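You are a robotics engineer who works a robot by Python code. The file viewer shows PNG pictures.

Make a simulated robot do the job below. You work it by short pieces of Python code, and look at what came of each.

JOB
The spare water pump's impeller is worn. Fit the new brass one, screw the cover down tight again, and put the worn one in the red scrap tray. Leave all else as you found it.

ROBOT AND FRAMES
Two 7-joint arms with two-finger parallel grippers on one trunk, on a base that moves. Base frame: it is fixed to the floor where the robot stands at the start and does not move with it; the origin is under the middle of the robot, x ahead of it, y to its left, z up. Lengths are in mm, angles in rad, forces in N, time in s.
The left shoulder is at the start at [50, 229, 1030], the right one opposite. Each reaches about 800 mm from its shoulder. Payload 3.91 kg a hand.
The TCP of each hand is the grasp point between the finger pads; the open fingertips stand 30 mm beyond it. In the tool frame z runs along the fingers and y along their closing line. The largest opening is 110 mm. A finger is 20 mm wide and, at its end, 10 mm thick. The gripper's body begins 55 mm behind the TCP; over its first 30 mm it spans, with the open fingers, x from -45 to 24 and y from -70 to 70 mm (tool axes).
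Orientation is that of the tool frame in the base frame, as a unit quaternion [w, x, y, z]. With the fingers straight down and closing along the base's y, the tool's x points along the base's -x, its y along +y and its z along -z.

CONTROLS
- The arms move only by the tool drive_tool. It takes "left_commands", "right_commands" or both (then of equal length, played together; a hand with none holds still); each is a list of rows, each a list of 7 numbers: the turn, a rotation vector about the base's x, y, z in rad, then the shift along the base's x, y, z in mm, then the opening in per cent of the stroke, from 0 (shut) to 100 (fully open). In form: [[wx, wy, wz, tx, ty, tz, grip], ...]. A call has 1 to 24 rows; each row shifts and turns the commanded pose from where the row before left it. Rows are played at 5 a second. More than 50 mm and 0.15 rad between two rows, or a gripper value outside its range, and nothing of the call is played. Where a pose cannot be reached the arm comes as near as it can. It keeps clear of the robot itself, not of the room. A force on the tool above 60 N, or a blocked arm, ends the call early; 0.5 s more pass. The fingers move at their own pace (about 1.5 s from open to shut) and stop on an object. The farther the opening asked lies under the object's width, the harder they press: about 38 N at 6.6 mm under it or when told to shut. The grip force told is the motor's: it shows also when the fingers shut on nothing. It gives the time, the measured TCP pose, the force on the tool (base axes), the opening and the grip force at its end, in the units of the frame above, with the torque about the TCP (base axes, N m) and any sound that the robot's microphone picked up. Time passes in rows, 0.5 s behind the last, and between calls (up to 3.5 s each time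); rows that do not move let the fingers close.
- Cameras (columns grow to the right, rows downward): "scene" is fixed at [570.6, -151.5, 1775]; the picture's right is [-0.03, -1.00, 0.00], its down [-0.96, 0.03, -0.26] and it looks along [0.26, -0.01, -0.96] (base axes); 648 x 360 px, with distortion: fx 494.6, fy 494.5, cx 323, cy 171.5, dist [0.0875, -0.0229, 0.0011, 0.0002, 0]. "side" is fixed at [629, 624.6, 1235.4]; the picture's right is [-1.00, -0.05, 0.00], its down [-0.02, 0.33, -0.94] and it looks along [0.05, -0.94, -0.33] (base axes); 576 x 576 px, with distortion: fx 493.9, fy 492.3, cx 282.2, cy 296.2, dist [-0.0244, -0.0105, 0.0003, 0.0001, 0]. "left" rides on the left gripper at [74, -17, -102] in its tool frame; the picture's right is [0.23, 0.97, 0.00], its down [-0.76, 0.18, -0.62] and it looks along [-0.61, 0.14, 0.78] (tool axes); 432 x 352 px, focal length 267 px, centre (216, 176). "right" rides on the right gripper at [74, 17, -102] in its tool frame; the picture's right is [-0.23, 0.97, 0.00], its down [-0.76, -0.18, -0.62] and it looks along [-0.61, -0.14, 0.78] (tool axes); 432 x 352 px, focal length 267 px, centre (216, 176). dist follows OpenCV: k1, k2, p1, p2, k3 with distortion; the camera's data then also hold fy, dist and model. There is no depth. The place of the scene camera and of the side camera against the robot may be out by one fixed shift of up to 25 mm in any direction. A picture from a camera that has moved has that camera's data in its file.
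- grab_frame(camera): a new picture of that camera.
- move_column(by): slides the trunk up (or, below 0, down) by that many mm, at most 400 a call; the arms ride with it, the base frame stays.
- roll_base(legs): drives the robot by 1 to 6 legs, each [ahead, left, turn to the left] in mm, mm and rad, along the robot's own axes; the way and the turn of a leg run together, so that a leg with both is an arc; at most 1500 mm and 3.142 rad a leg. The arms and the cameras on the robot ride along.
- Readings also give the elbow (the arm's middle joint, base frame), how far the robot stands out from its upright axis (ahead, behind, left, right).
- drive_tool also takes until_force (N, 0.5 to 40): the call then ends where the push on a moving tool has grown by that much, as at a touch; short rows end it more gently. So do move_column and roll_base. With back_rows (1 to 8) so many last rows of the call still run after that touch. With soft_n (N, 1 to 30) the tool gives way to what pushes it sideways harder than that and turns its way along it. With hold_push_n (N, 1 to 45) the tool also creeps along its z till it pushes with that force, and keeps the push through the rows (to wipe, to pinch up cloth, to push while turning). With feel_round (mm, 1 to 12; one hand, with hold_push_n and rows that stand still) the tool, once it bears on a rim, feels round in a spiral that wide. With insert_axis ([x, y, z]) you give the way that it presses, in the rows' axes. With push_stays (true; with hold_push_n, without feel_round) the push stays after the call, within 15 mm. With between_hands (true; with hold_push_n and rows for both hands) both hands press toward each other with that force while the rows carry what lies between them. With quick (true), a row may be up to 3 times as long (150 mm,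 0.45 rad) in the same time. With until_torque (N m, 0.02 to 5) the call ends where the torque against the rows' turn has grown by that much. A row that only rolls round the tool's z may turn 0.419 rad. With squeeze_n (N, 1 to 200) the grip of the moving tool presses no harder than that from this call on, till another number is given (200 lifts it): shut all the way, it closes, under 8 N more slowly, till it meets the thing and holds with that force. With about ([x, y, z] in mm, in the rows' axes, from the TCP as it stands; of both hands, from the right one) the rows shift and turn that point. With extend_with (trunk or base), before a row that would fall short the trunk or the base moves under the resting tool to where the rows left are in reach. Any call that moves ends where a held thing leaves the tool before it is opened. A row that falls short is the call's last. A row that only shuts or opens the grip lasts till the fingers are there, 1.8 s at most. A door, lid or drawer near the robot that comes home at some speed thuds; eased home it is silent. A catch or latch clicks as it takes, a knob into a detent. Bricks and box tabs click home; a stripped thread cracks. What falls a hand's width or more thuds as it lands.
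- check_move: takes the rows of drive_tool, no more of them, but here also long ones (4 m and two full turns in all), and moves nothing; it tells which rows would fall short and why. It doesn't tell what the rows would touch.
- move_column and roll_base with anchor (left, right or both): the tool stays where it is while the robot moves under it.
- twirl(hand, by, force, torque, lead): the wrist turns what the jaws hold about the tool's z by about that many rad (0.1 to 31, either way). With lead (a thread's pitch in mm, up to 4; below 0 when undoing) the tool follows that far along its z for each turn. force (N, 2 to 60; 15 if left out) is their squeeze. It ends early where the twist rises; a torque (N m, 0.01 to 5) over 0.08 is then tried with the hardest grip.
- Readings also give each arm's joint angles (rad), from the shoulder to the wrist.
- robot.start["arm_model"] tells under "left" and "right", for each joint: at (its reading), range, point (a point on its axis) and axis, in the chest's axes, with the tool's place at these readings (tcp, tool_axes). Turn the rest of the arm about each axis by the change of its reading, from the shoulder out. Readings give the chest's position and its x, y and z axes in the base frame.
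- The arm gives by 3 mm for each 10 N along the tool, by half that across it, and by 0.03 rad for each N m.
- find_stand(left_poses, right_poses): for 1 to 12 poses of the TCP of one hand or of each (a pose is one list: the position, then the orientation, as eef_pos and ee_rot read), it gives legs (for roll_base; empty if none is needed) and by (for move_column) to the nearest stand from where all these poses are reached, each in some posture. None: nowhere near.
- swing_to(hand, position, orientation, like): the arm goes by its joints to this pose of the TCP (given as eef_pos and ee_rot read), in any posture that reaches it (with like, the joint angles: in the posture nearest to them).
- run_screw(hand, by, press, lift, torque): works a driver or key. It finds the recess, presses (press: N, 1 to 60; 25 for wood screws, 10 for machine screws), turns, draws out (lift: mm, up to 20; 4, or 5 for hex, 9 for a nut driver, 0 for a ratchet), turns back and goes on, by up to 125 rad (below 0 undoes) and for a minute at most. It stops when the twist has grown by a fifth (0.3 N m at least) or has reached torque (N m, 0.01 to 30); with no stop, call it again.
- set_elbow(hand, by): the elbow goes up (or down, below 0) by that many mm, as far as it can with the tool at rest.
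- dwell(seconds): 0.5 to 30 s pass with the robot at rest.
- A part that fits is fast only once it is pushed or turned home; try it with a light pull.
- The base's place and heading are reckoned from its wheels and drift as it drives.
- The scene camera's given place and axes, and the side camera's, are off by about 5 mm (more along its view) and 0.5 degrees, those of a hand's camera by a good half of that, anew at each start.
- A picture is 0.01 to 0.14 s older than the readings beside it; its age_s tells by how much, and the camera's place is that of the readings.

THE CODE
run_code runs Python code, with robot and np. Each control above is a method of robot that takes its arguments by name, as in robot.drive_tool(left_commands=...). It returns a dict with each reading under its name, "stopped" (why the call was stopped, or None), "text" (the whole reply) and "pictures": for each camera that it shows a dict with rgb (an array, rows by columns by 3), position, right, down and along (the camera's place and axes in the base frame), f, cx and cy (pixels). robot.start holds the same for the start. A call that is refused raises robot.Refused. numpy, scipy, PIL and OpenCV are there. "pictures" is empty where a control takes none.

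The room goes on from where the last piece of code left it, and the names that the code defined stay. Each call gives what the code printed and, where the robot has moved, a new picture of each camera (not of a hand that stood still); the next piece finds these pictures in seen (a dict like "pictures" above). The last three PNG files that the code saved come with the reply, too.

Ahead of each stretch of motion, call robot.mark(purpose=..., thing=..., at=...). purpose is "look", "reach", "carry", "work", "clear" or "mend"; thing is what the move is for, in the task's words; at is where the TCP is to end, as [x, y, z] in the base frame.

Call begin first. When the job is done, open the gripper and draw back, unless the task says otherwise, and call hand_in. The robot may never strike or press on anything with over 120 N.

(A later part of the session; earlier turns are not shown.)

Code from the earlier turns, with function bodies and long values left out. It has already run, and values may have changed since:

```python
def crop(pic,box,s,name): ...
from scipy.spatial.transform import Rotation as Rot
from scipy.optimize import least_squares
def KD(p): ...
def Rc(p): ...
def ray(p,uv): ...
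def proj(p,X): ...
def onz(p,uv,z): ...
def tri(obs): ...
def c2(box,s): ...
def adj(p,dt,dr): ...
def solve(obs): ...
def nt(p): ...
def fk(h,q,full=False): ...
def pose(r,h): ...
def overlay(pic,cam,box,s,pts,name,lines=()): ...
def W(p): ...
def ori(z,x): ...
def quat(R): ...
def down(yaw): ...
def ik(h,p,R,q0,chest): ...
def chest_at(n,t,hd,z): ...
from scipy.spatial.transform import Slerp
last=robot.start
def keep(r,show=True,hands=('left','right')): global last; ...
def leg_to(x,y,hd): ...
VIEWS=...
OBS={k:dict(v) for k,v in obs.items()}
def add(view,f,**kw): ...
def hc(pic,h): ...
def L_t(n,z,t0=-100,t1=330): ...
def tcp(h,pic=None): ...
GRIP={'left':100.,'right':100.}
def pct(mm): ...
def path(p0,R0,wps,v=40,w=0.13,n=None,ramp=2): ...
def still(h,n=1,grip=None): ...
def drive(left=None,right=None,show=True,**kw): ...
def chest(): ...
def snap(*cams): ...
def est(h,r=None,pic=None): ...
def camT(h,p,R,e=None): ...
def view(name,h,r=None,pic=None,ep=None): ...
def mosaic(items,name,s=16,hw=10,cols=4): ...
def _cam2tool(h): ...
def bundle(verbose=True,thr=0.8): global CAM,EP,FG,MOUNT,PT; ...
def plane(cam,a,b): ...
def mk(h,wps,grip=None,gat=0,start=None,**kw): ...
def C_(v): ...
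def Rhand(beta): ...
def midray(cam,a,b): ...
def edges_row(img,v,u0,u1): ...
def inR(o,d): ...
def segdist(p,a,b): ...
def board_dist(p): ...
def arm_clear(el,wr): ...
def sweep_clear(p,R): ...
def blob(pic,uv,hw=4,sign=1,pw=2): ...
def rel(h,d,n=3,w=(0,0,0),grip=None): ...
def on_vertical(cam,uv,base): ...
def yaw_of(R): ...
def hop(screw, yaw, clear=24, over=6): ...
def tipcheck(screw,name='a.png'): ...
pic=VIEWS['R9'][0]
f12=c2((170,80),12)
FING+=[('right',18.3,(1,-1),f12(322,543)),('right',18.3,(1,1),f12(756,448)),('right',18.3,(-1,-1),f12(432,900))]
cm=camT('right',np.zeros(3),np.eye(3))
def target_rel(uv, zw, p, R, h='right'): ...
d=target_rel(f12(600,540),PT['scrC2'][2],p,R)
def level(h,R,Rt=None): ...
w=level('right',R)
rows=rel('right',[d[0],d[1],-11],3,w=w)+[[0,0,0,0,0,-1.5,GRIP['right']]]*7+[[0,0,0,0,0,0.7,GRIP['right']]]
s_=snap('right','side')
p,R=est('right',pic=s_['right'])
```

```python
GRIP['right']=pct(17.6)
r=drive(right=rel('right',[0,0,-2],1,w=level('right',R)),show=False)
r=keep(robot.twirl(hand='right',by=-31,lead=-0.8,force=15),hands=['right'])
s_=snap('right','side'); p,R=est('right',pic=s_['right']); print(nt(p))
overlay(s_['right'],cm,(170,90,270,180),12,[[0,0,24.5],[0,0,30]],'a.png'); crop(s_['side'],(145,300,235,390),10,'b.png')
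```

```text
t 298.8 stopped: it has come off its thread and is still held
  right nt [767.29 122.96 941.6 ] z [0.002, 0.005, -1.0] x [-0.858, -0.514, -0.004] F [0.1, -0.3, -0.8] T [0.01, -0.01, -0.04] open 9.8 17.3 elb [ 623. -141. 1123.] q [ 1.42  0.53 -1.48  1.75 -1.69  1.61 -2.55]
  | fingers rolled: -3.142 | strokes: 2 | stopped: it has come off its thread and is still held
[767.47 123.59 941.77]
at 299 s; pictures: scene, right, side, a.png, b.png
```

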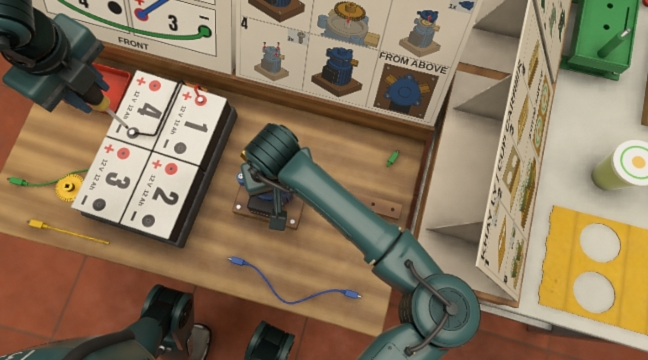

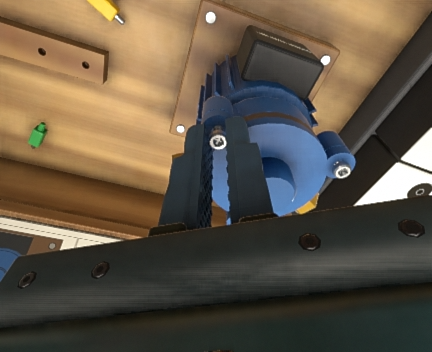

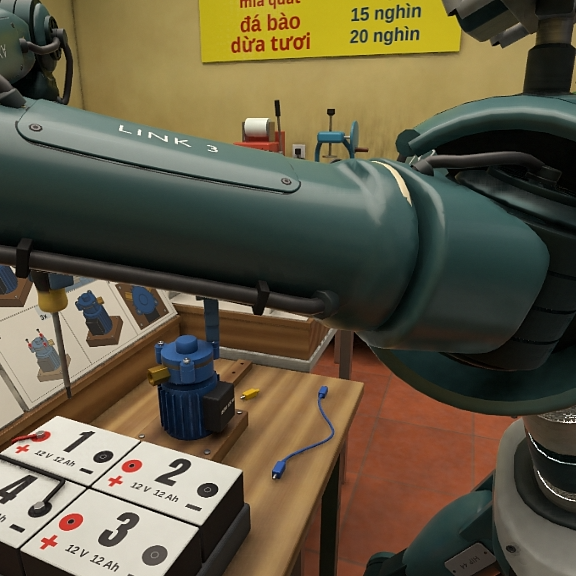

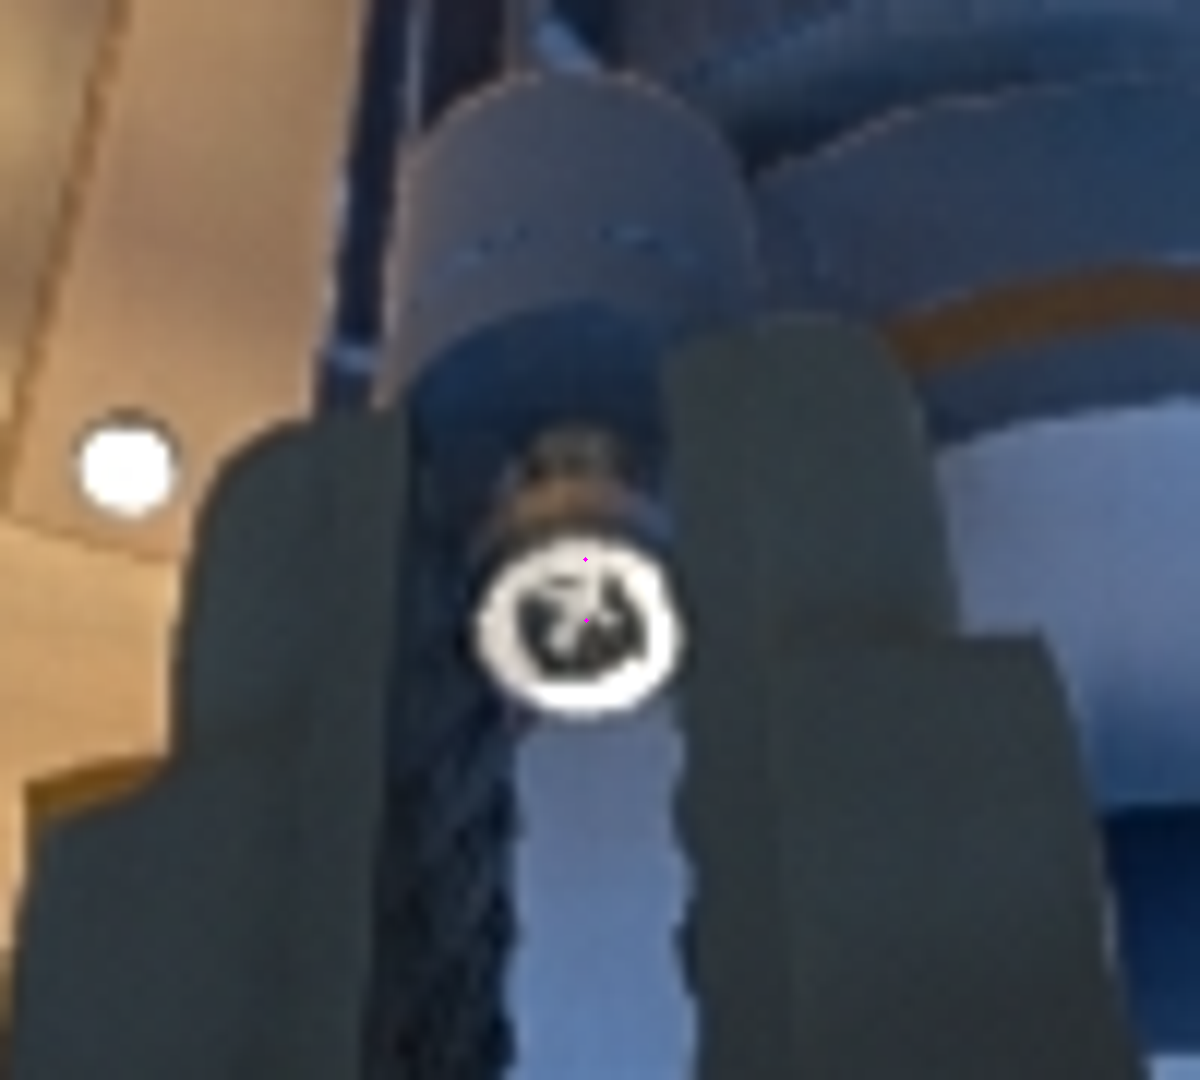

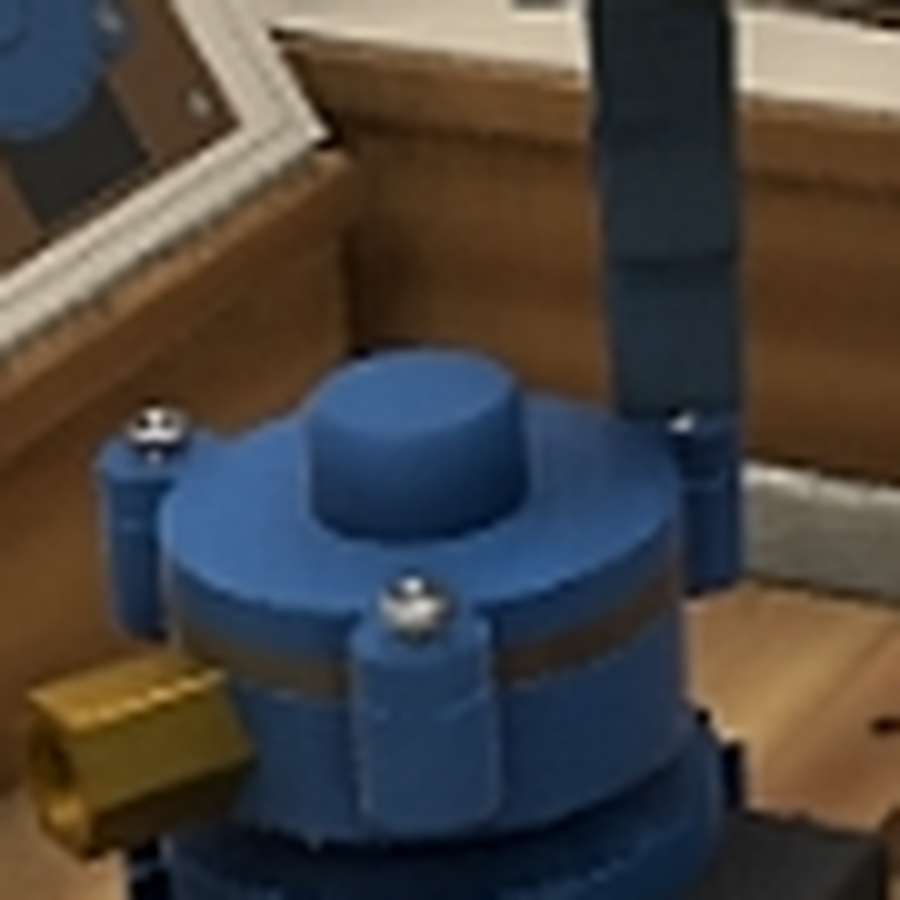

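```python
GRIP['right']=0.
def sim(h,rows):
    q=np.array(last[h+'_joint angles']); p,R=est(h); out=[]
    for row in rows:
        p=p+row[3:6]; R=Rot.from_rotvec(row[:3]).as_matrix()@R; q,e,el=ik(h,p,R,q,chest()); out.append((arm_clear(nt(el),nt(p-190*R[:,2])),e))
    return 'min clearance to board %.0f, ik err %.1f, elbow %s q %s'%(min(o[0] for o in out),max(o[1] for o in out),nt(el).round(),q)
def safe(left=None,right=None):
    a={}; n=max(len(left or []),len(right or []))
    if left: a['left_commands']=left+[[0.]*6+[left[-1][6]]]*(n-len(left))
    if right: a['right_commands']=right+[[0.]*6+[right[-1][6]]]*(n-len(right))
    t=robot.check_move(**a)['text']
    if not t.startswith('every'): print(t)
    return t.startswith('every')
Rh=down(np.radians(-15)); R0=down(yaw_of(R))
goal=PT['h1']+[0,0,30+10+12]
rows=mk('right',[(p+[0,0,14],R0),(p+[0,0,28],R0),(W([805,25,945]),Slerp([0,1],Rot.from_matrix([R0,Rh]))(.7).as_matrix()),(goal+[0,0,40],Rh),(goal,Rh)],v=24,w=.12,ramp=3)
print(len(rows),sim('right',rows))
if safe(right=rows):
    robot.mark(purpose='carry',thing='cover screw',at=(PT['h1']+[0,0,31]).tolist())
    r=drive(right=rows)
    s_=snap('right','side'); p,R=est('right',pic=s_['right'])
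    overlay(s_['right'],camT('right',p,R),(180,90,260,160),15,[PT['h1'],p+R@[0,0,24],p+R@[0,0,40]],'a.png'); crop(s_['side'],(145,300,275,400),8,'b.png')
```

```text
15 min clearance to board 12, ik err 0.0, elbow [ 580. -177. 1070.] q [ 1.2   0.69 -1.53  1.44 -1.83  1.35 -2.18]
t 302.3 stopped: None
  right nt [817.    -5.22 806.4 ] z [0.0, 0.0, -1.0] x [-0.967, 0.255, 0.0] F [0.3, -0.5, -0.6] T [-0.03, 0.0, 0.02] open 9.6 37.4 elb [ 579. -176. 1070.] q [ 1.19  0.68 -1.52  1.43 -1.84  1.35 -2.19]
  | right joints allow a turn about the tool's z of: [5.76, -0.698]
at 302 s; pictures: scene, right, side, a.png, b.png
```

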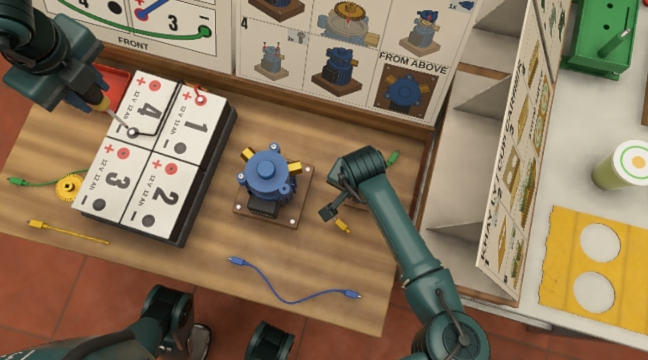

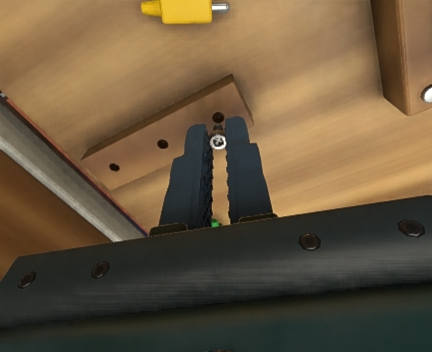

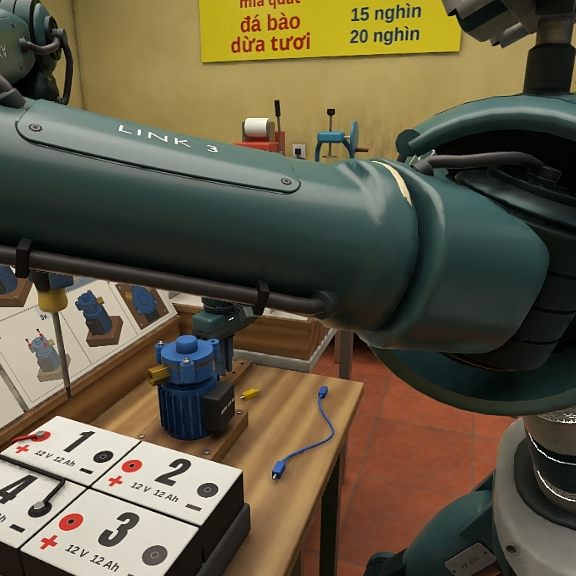

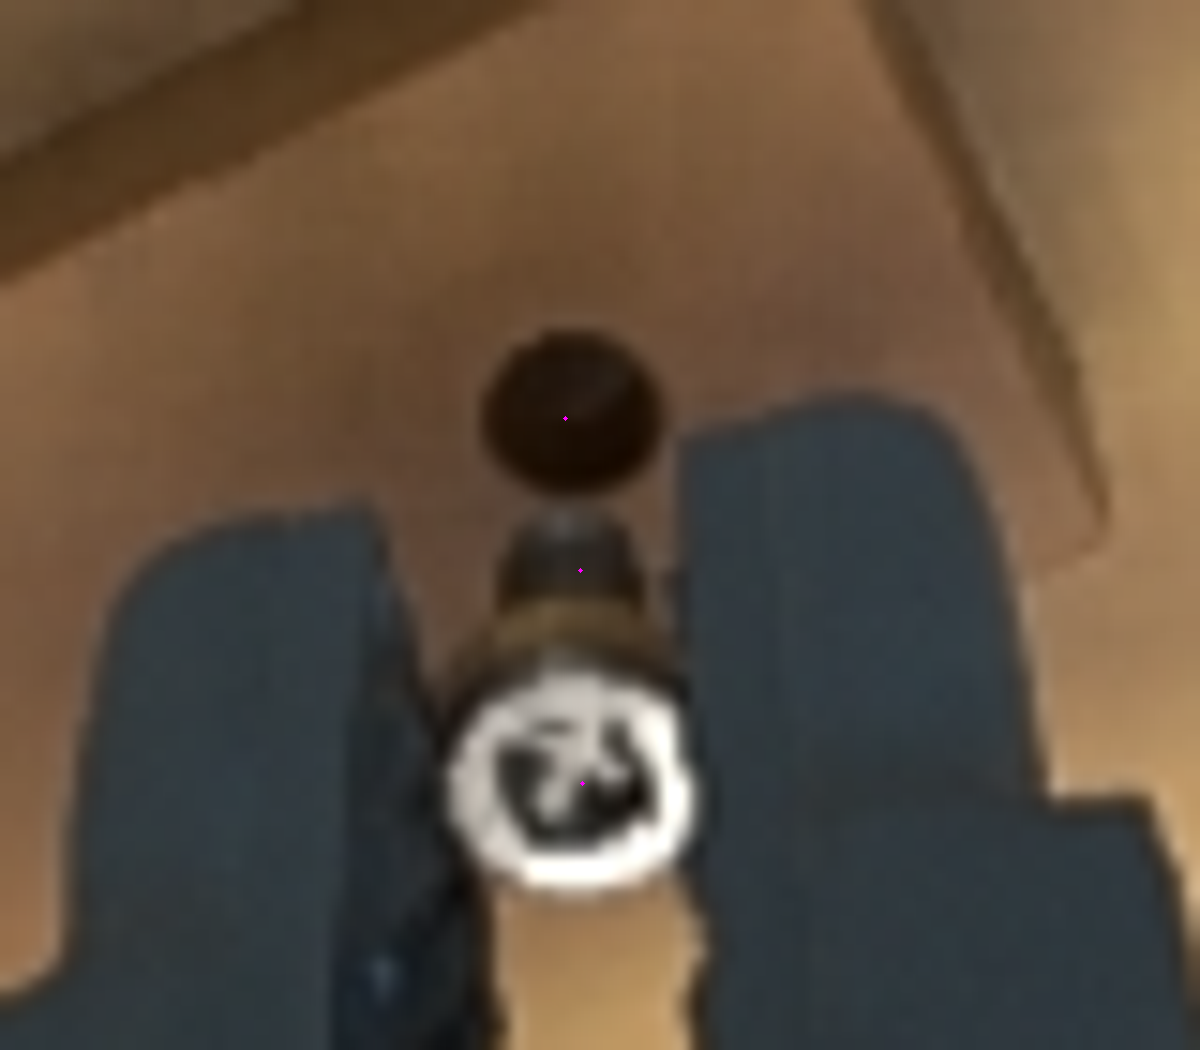

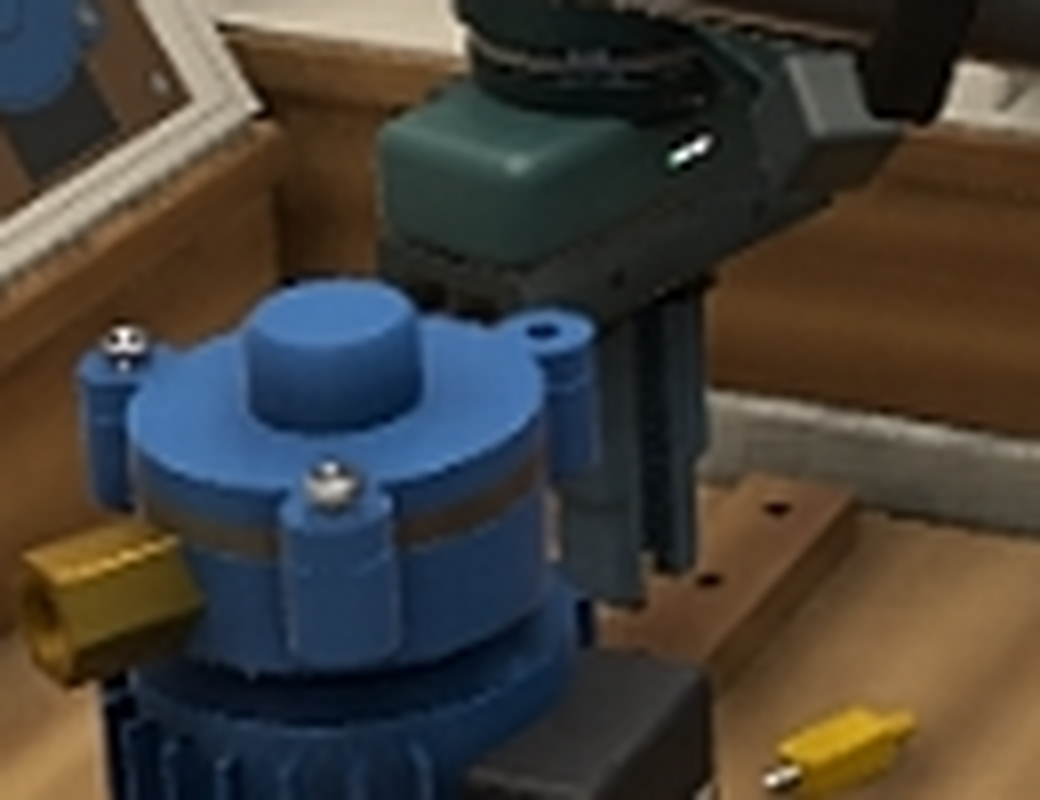

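```python
view('R10','right',pic=s_['right']); pic=VIEWS['R10'][0]; f15=c2((180,90),15)
for k in('h1','h2','h3'):
    uv=proj(C_('R10'),PT[k]); b=blob(pic,uv,hw=8,sign=-1) if k!='h1' else f15(572,412); print(k,np.array(b)-uv); OBS[k]['R10']=b
FING+=[('right',9.6,(1,-1),f15(375,497)),('right',9.6,(1,1),f15(677,437))]
bundle(['h1','h2','h3','scrB','scrC','scrA'])
cm=camT('right',np.zeros(3),np.eye(3))
head=onz(cm,f15(570,785),24); print('head in tool',head)
hole=onz(camT('right',p,R),OBS['h1']['R10'],PT['h1'][2]); d=hole-(p+R@[0,head[1],41]); print(nt(d))
```

```text
h1 [ 0.45 -0.41]
h2 [ 0.68 -0.2 ]
h3 [ 0.6  -0.52]
epochs [1.62 0.98 1.84] mount L [ 0.98  0.6  -2.42 -2.28  2.55  1.15] R [-0.88 -1.33  0.3  -3.14  0.24 -3.18] sigR [0.23 0.35 0.55 1.31 1.28 1.28] finger [-0.27  0.99 -0.34] fres max 0.91
scrA [837.51 163.78 909.58] [0.41 0.34 0.68] {}
scrB [767.3  204.51 909.65] [0.36 0.33 0.67] {}
scrC [767.27 123.11 909.57] [0.34 0.34 0.67] {}
knob [790.1  164.02 924.6 ] [0.38 0.34 0.72] {'R8': [-0.8, -0.2]}
h1 [815.65  -4.08 755.49] [0.41 0.46 0.99] {}
h2 [815.84 -46.15 755.2 ] [0.41 0.56 0.95] {}
h3 [815.83 -88.02 755.26] [0.44 0.64 0.95] {}
head in tool [-0.05 -0.49 24.  ]
[ -1.09   0.74 -10.2 ]
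at 302 s; pictures: none, as the robot has not moved
```

```python
rows=rel('right',[d[0],d[1],-6],2,w=level('right',R))+[[0,0,0,0,0,-2.5,0.]]*7
r=drive(right=rows,until_force=2.5)
s_=snap('right','side'); p,R=est('right',pic=s_['right']); print(nt(p))
overlay(s_['right'],camT('right',p,R),(180,100,260,170),15,[PT['h1'],p+R@[0,0,24]],'a.png'); crop(s_['side'],(195,340,275,400),10,'b.png')
```

```text
t 304.5 stopped: stopped in row 9 (right hand): the force on the tool changed by as much as was asked; the commanded pose now lies on the row's line, as far along as the tool got
  right nt [814.86  -2.63 790.  ] z [0.004, 0.002, -1.0] x [-0.967, 0.253, -0.003] F [-0.3, -0.1, -0.1] T [0.0, -0.05, -0.02] open 9.6 37.1 elb [ 580. -173. 1058.] q [ 1.17  0.67 -1.53  1.41 -1.86  1.31 -2.19]
  | right joints allow a turn about the tool's z of: [5.76, -0.698] | stopped in row 9 (right hand): the force on the tool changed by as much as was asked; the commanded pose now lies on the row's line, as far along as the tool got
[815.39  -2.69 789.9 ]
at 304 s; pictures: scene, right, side, a.png, b.png
```

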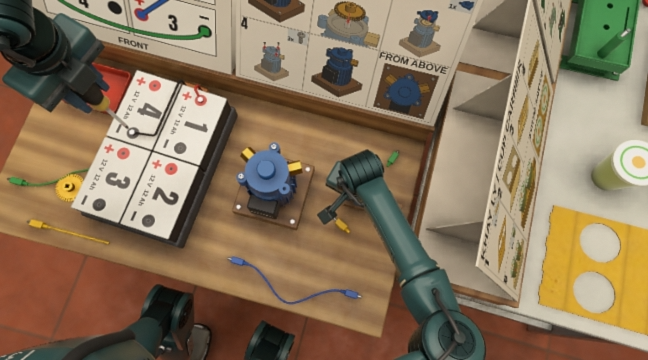

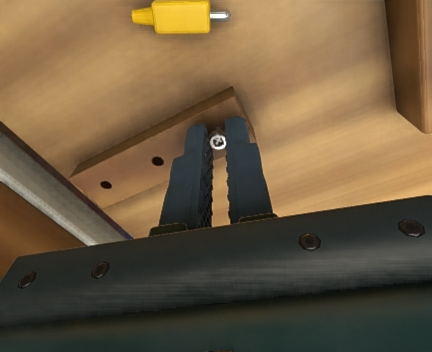

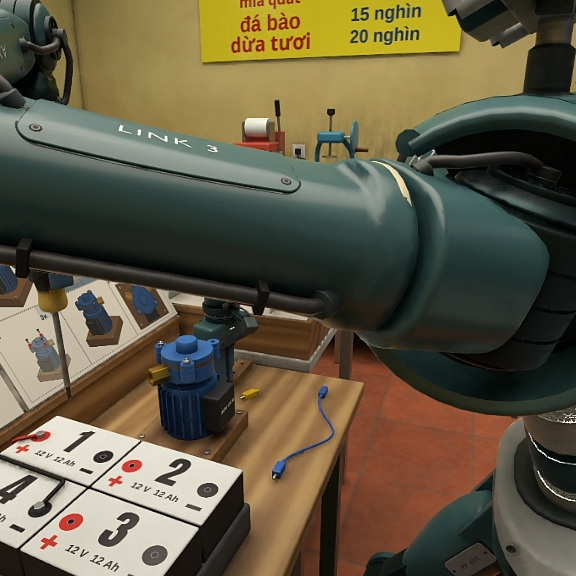

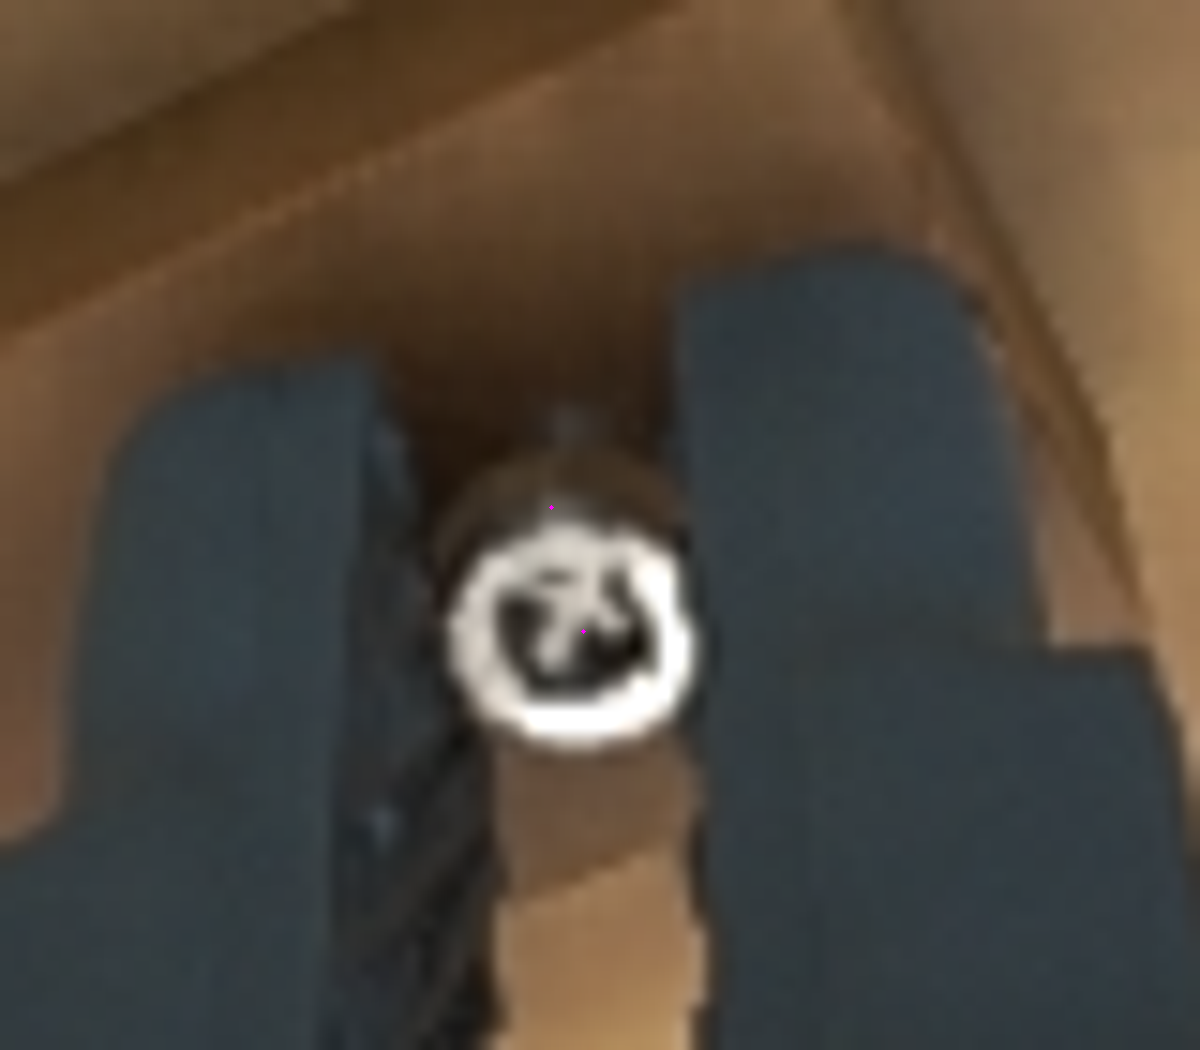

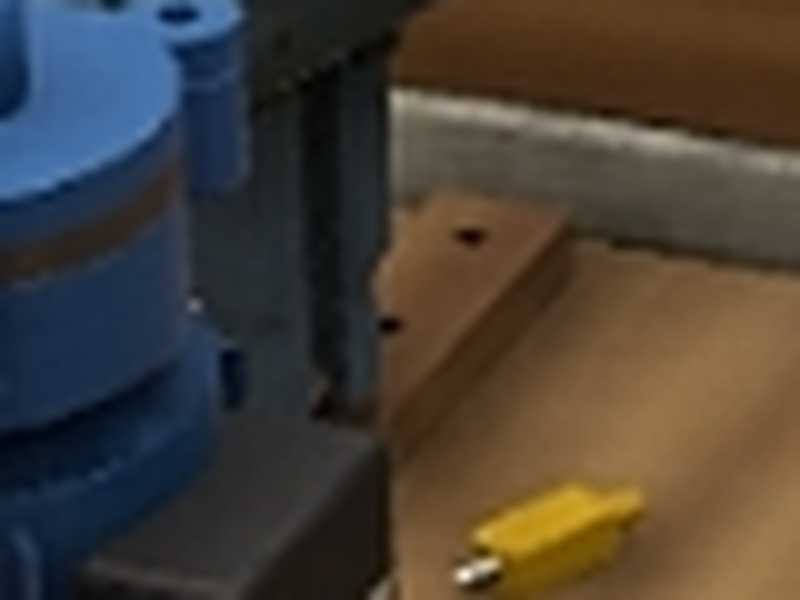

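```python
def fixpose(pic,p,R,keys,hw=8,sign=-1,h='right',obs=None):
    # refine the TCP position from known points in the hand picture
    c=camT(h,p,R); ob=obs or {k:blob(pic,proj(c,PT[k]),hw=hw,sign=sign) for k in keys}
    s=least_squares(lambda x:np.r_[np.ravel([(proj(camT(h,p+x,R),PT[k])-ob[k])/.25 for k in ob]),x/.8],np.zeros(3))
    return p+s.x,np.abs(s.fun[:-3]).max()*.25
pf,e=fixpose(s_['right'],p,R,['h2','h3']); print(nt(pf),e,'tip - hole',nt(pf+R@[0,-.45,41]-PT['h1']))
pf0,e=fixpose(VIEWS['R10'][0],*VIEWS['R10'][0]['tool'],['h2','h3']); print(nt(pf0),e)
```

```text
[815.36  -3.02 789.52] 0.16132655366399717 tip - hole [-0.26  0.64 -6.97]
[816.8   -4.36 806.82] 0.08282265726154492
at 304 s; pictures: none, as the robot has not moved
```

```python
robot.mark(purpose='clear',thing='cover screw',at=(p+[0,0,30]).tolist())
r=drive(right=still('right',1,pct(18)),show=False)
s0=snap('right'); PARK={'h1':(s0['right'],est('right',pic=s0['right']))}
overlay(s0['right'],cm,(180,100,260,170),15,[[0,-.45,24]],'a.png')
p,R=est('right'); Rs=down(np.radians(-75))
tgt=PT['scrB']+[0,0,30+14]
rows=mk('right',[(p+[0,0,22],R),(W([810,10,920]),Slerp([0,1],Rot.from_matrix([R,Rs]))(.15).as_matrix()),(W([785,100,990]),Slerp([0,1],Rot.from_matrix([R,Rs]))(.6).as_matrix()),(tgt+[0,0,22],Rs),(tgt,Rs)],v=36,w=.13,ramp=2.5)
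print(len(rows),sim('right',rows))
if safe(right=rows):
    robot.mark(purpose='reach',thing='cover screw',at=(PT['scrB']+[0,0,27]).tolist())
    r=drive(right=rows)
    s_=snap('right','side'); p,R=est('right',pic=s_['right'])
    overlay(s_['right'],camT('right',p,R),(180,90,260,160),15,[PT['scrB']+[0,0,2.1]],'b.png'); crop(s_['side'],(145,300,275,400),8,'c.png')
```

```text
14 min clearance to board 12, ik err 0.0, elbow [ 652.  -72. 1115.] q [ 1.41  0.29 -1.43  1.63 -1.72  1.67 -0.59]
t 308.2 stopped: None
  right nt [766.23 203.85 951.5 ] z [-0.005, -0.002, -1.0] x [-0.258, 0.966, -0.0] F [-0.3, -0.7, 0.1] T [0.04, 0.01, -0.01] open 17.5 0.0 elb [ 653.  -74. 1112.] q [ 1.4   0.29 -1.42  1.63 -1.73  1.68 -0.59]
  | right joints allow a turn about the tool's z of: [3.665, -2.269]
at 308 s; pictures: scene, right, side, a.png, b.png, c.png
```

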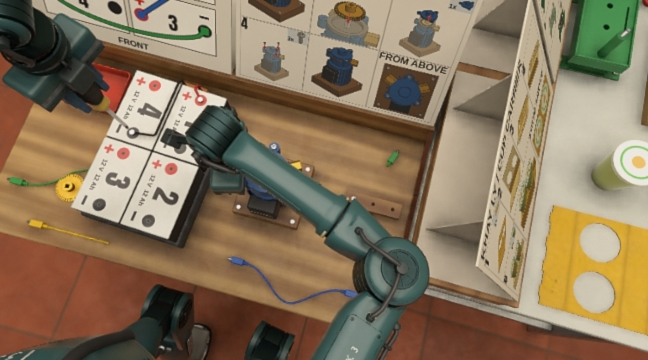

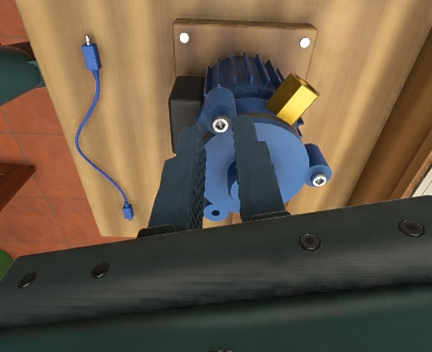

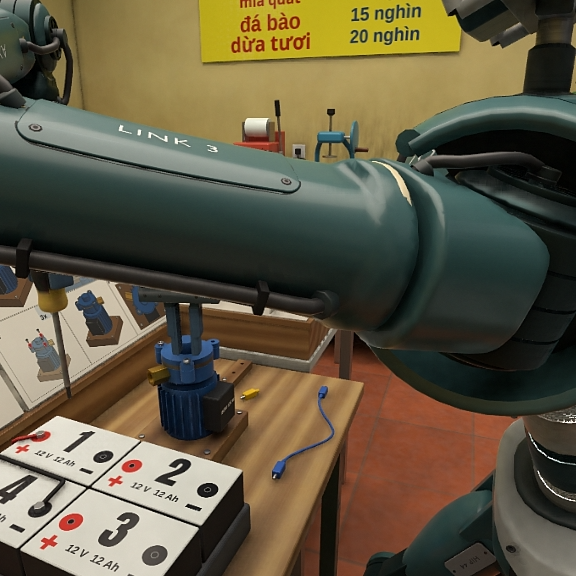

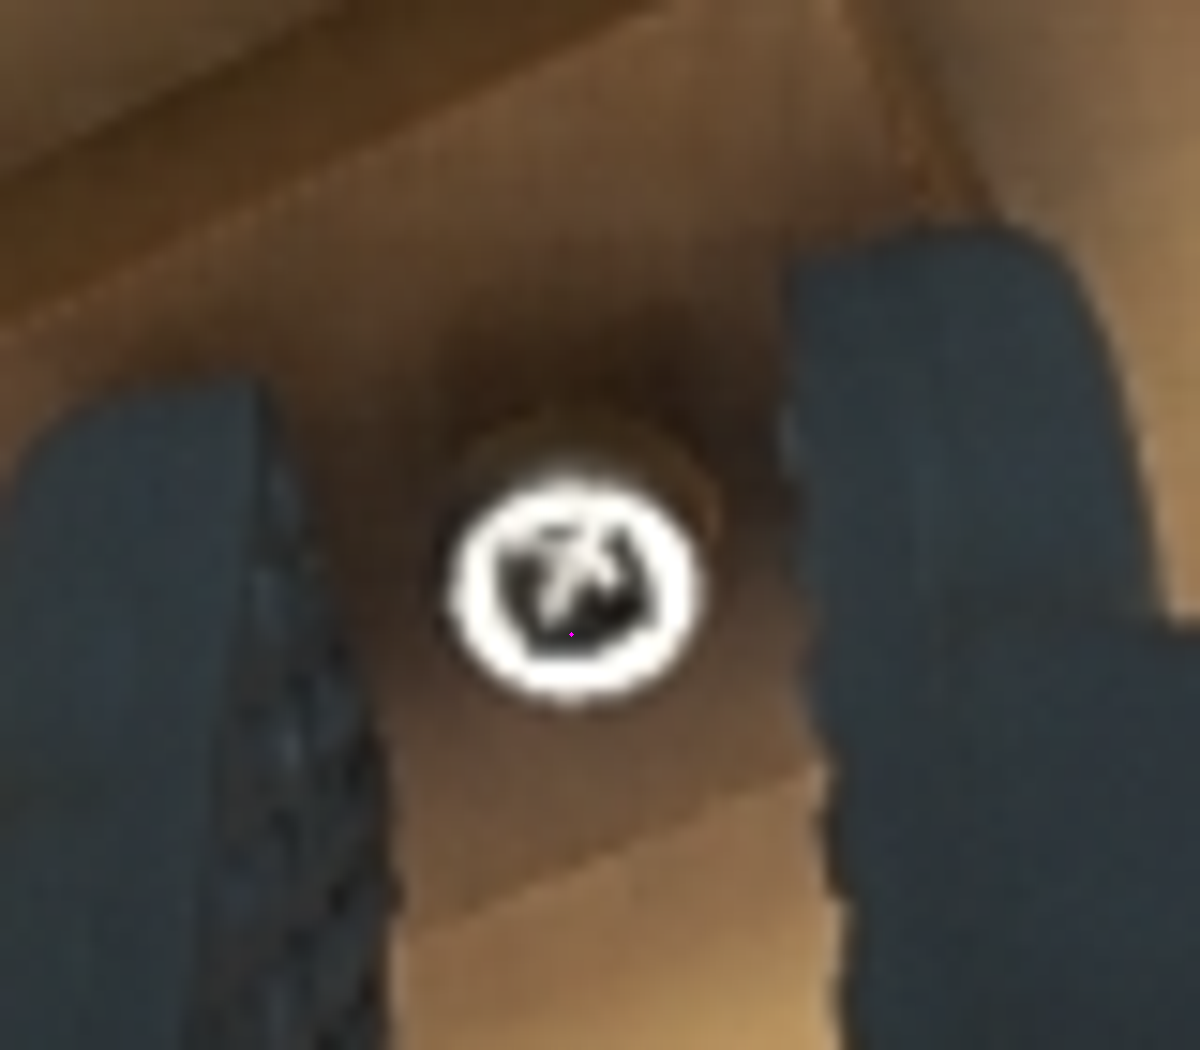

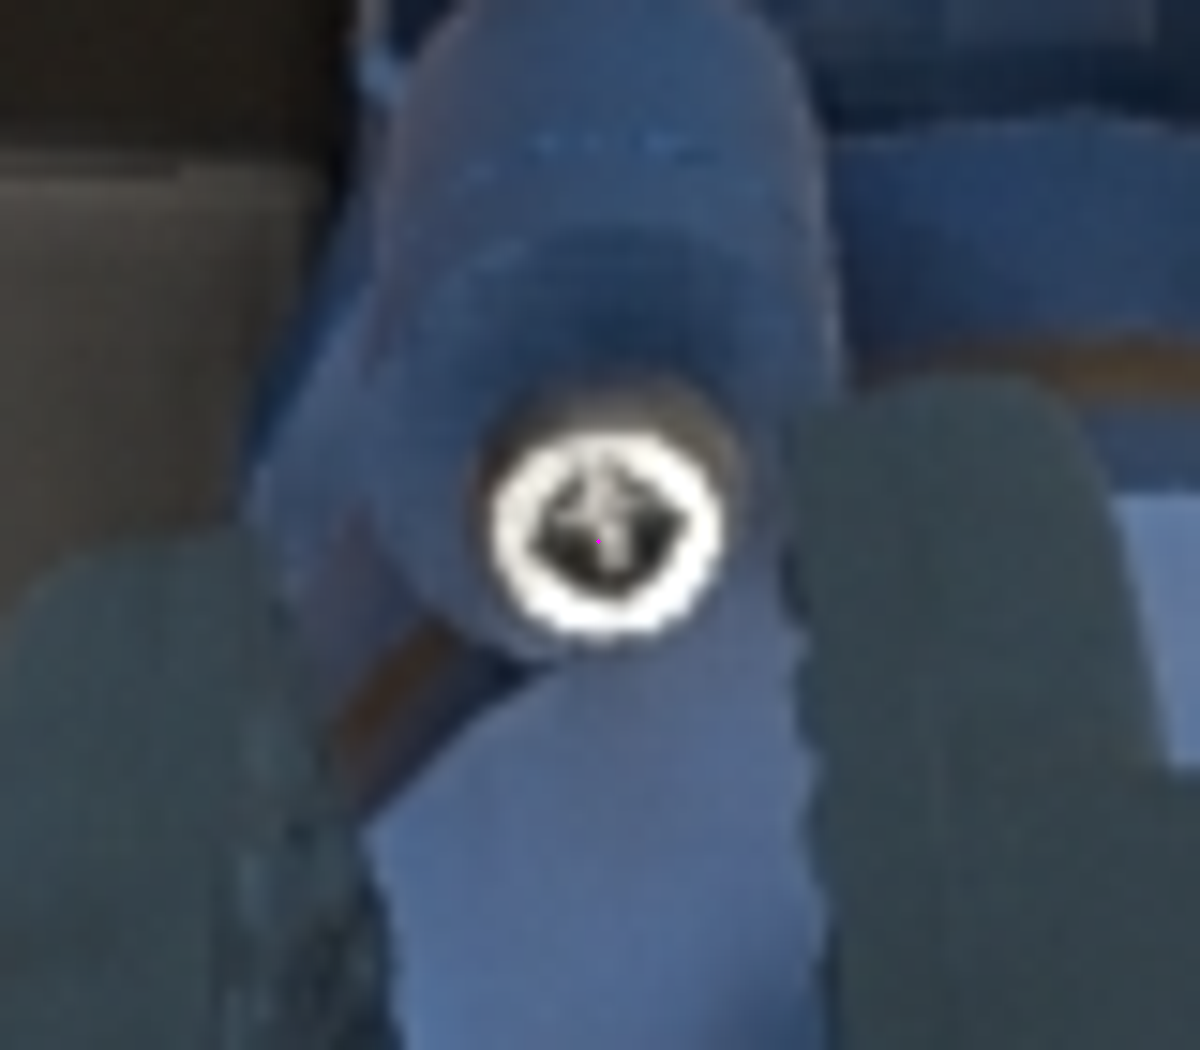

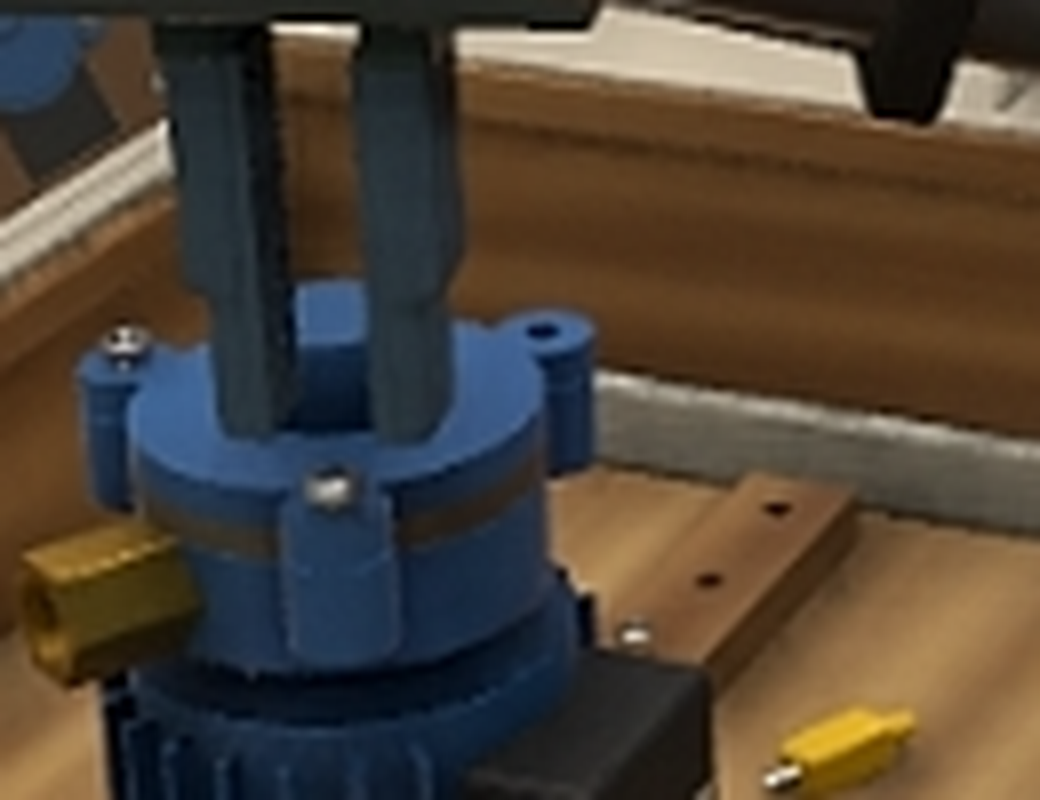

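```python
YB=-0.35   # where the middle between the pads lies in my camera model
def onto_head(uv,ztop,zt=936.0):
    hd=onz(camT('right',p,R),uv,ztop); ax=p+R@[0,YB,0]
    d=np.r_[(hd-ax)[:2],zt-p[2]]; print('move',nt(d)); return d
d=onto_head(f15(607,533),PT['scrB'][2]+2.1)
r=drive(right=rel('right',d,4,w=level('right',R)),until_force=4)
s_=snap('right'); p,R=est('right',pic=s_['right'])
overlay(s_['right'],cm,(180,100,260,170),15,[[0,YB,p[2]-PT['scrB'][2]-2.1]],'a.png')
```

```text
move [  1.17   1.55 -15.89]
t 309.6 stopped: None
  right nt [766.41 203.27 936.1 ] z [0.005, 0.002, -1.0] x [-0.258, 0.966, 0.0] F [-0.3, -0.6, 0.5] T [0.01, -0.03, -0.01] open 17.5 0.2 elb [ 652.  -74. 1104.] q [ 1.38  0.29 -1.44  1.63 -1.76  1.65 -0.6 ]
  | right joints allow a turn about the tool's z of: [3.665, -2.269]
at 310 s; pictures: scene, right, side, a.png
```

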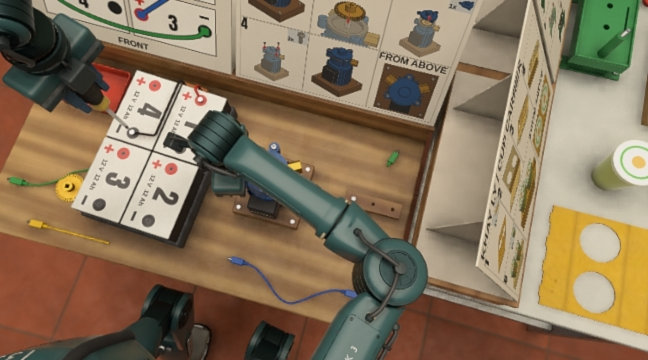

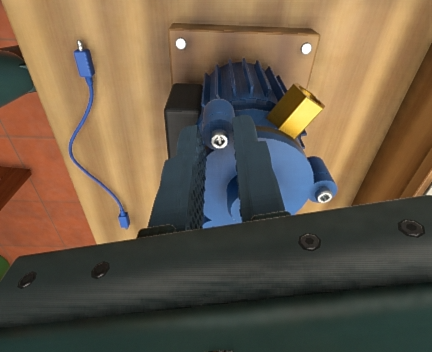

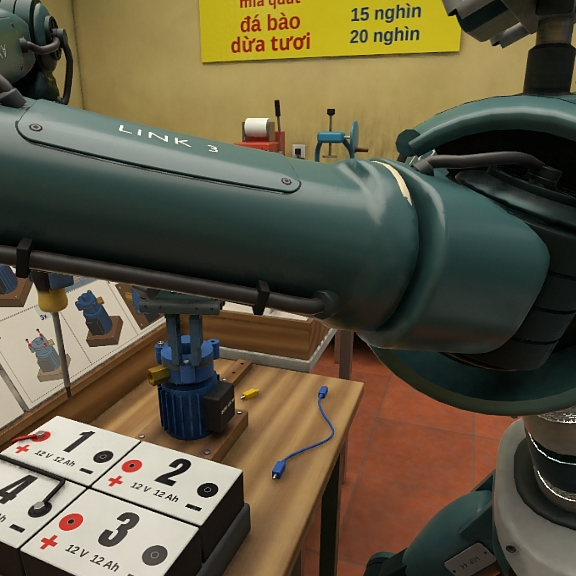

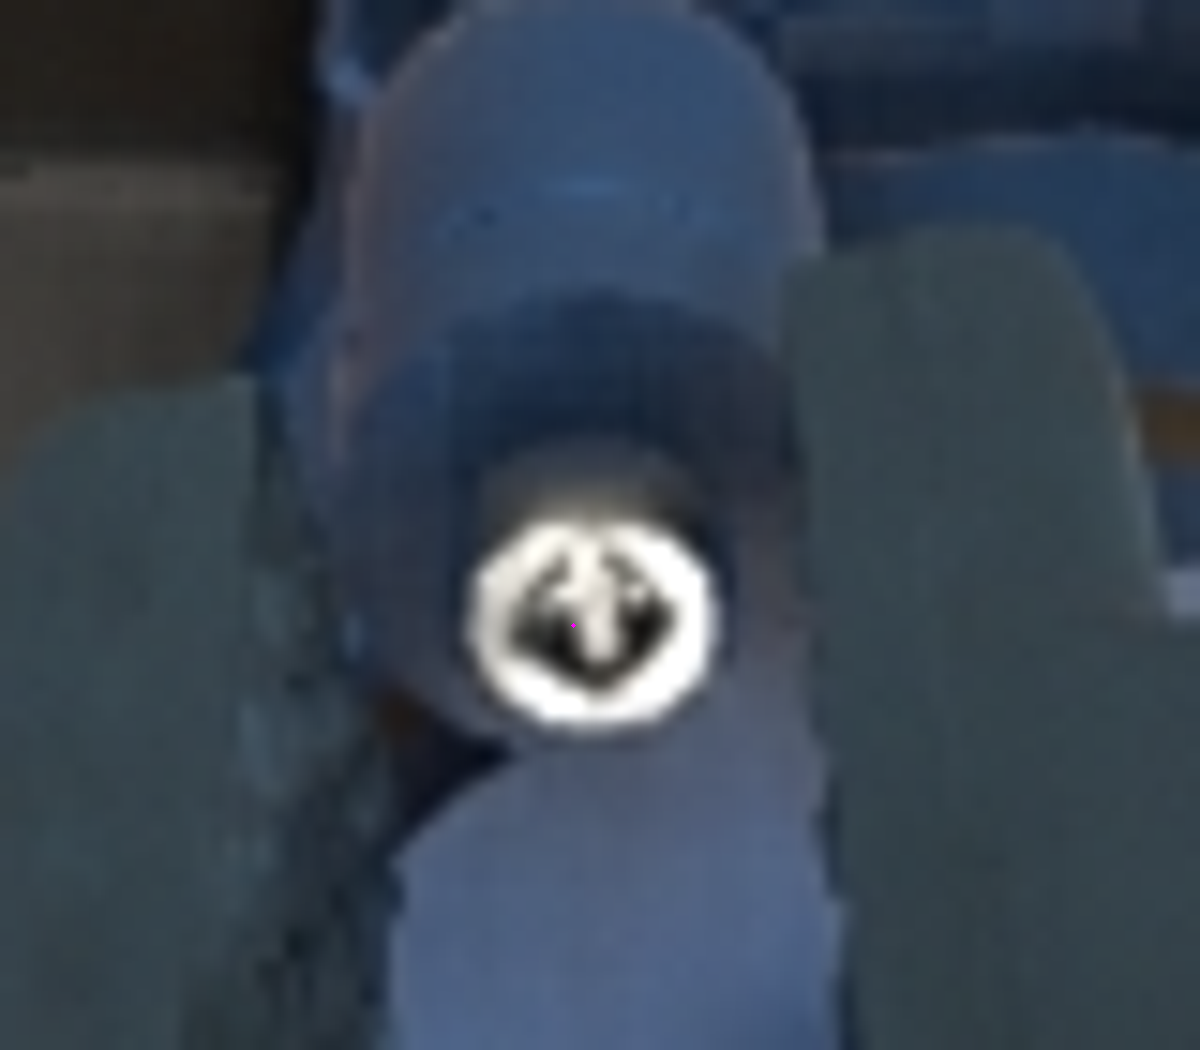

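```python
robot.mark(purpose='work',thing='cover screw',at=(p+[0,0,5]).tolist())
r=keep(robot.twirl(hand='right',by=-17,lead=-0.8,force=15),hands=['right'])
s_=snap('right','side'); p,R=est('right',pic=s_['right']); print(nt(p))
overlay(s_['right'],cm,(180,100,260,170),15,[[0,YB,24]],'a.png')
```

```text
t 363.1 stopped: it has come off its thread and is still held
  right nt [768.24 204.46 942.6 ] z [-0.004, 0.005, -1.0] x [-0.815, -0.58, 0.001] F [-0.6, 0.3, 0.4] T [-0.02, -0.01, 0.03] open 10.0 18.2 elb [ 654.  -76. 1133.] q [ 1.48  0.3  -1.55  1.62 -1.65  1.57 -2.52]
  | fingers rolled: -14.486 | strokes: 6 | stopped: it has come off its thread and is still held
[767.95 205.39 942.61]
at 363 s; pictures: scene, right, side, a.png
```

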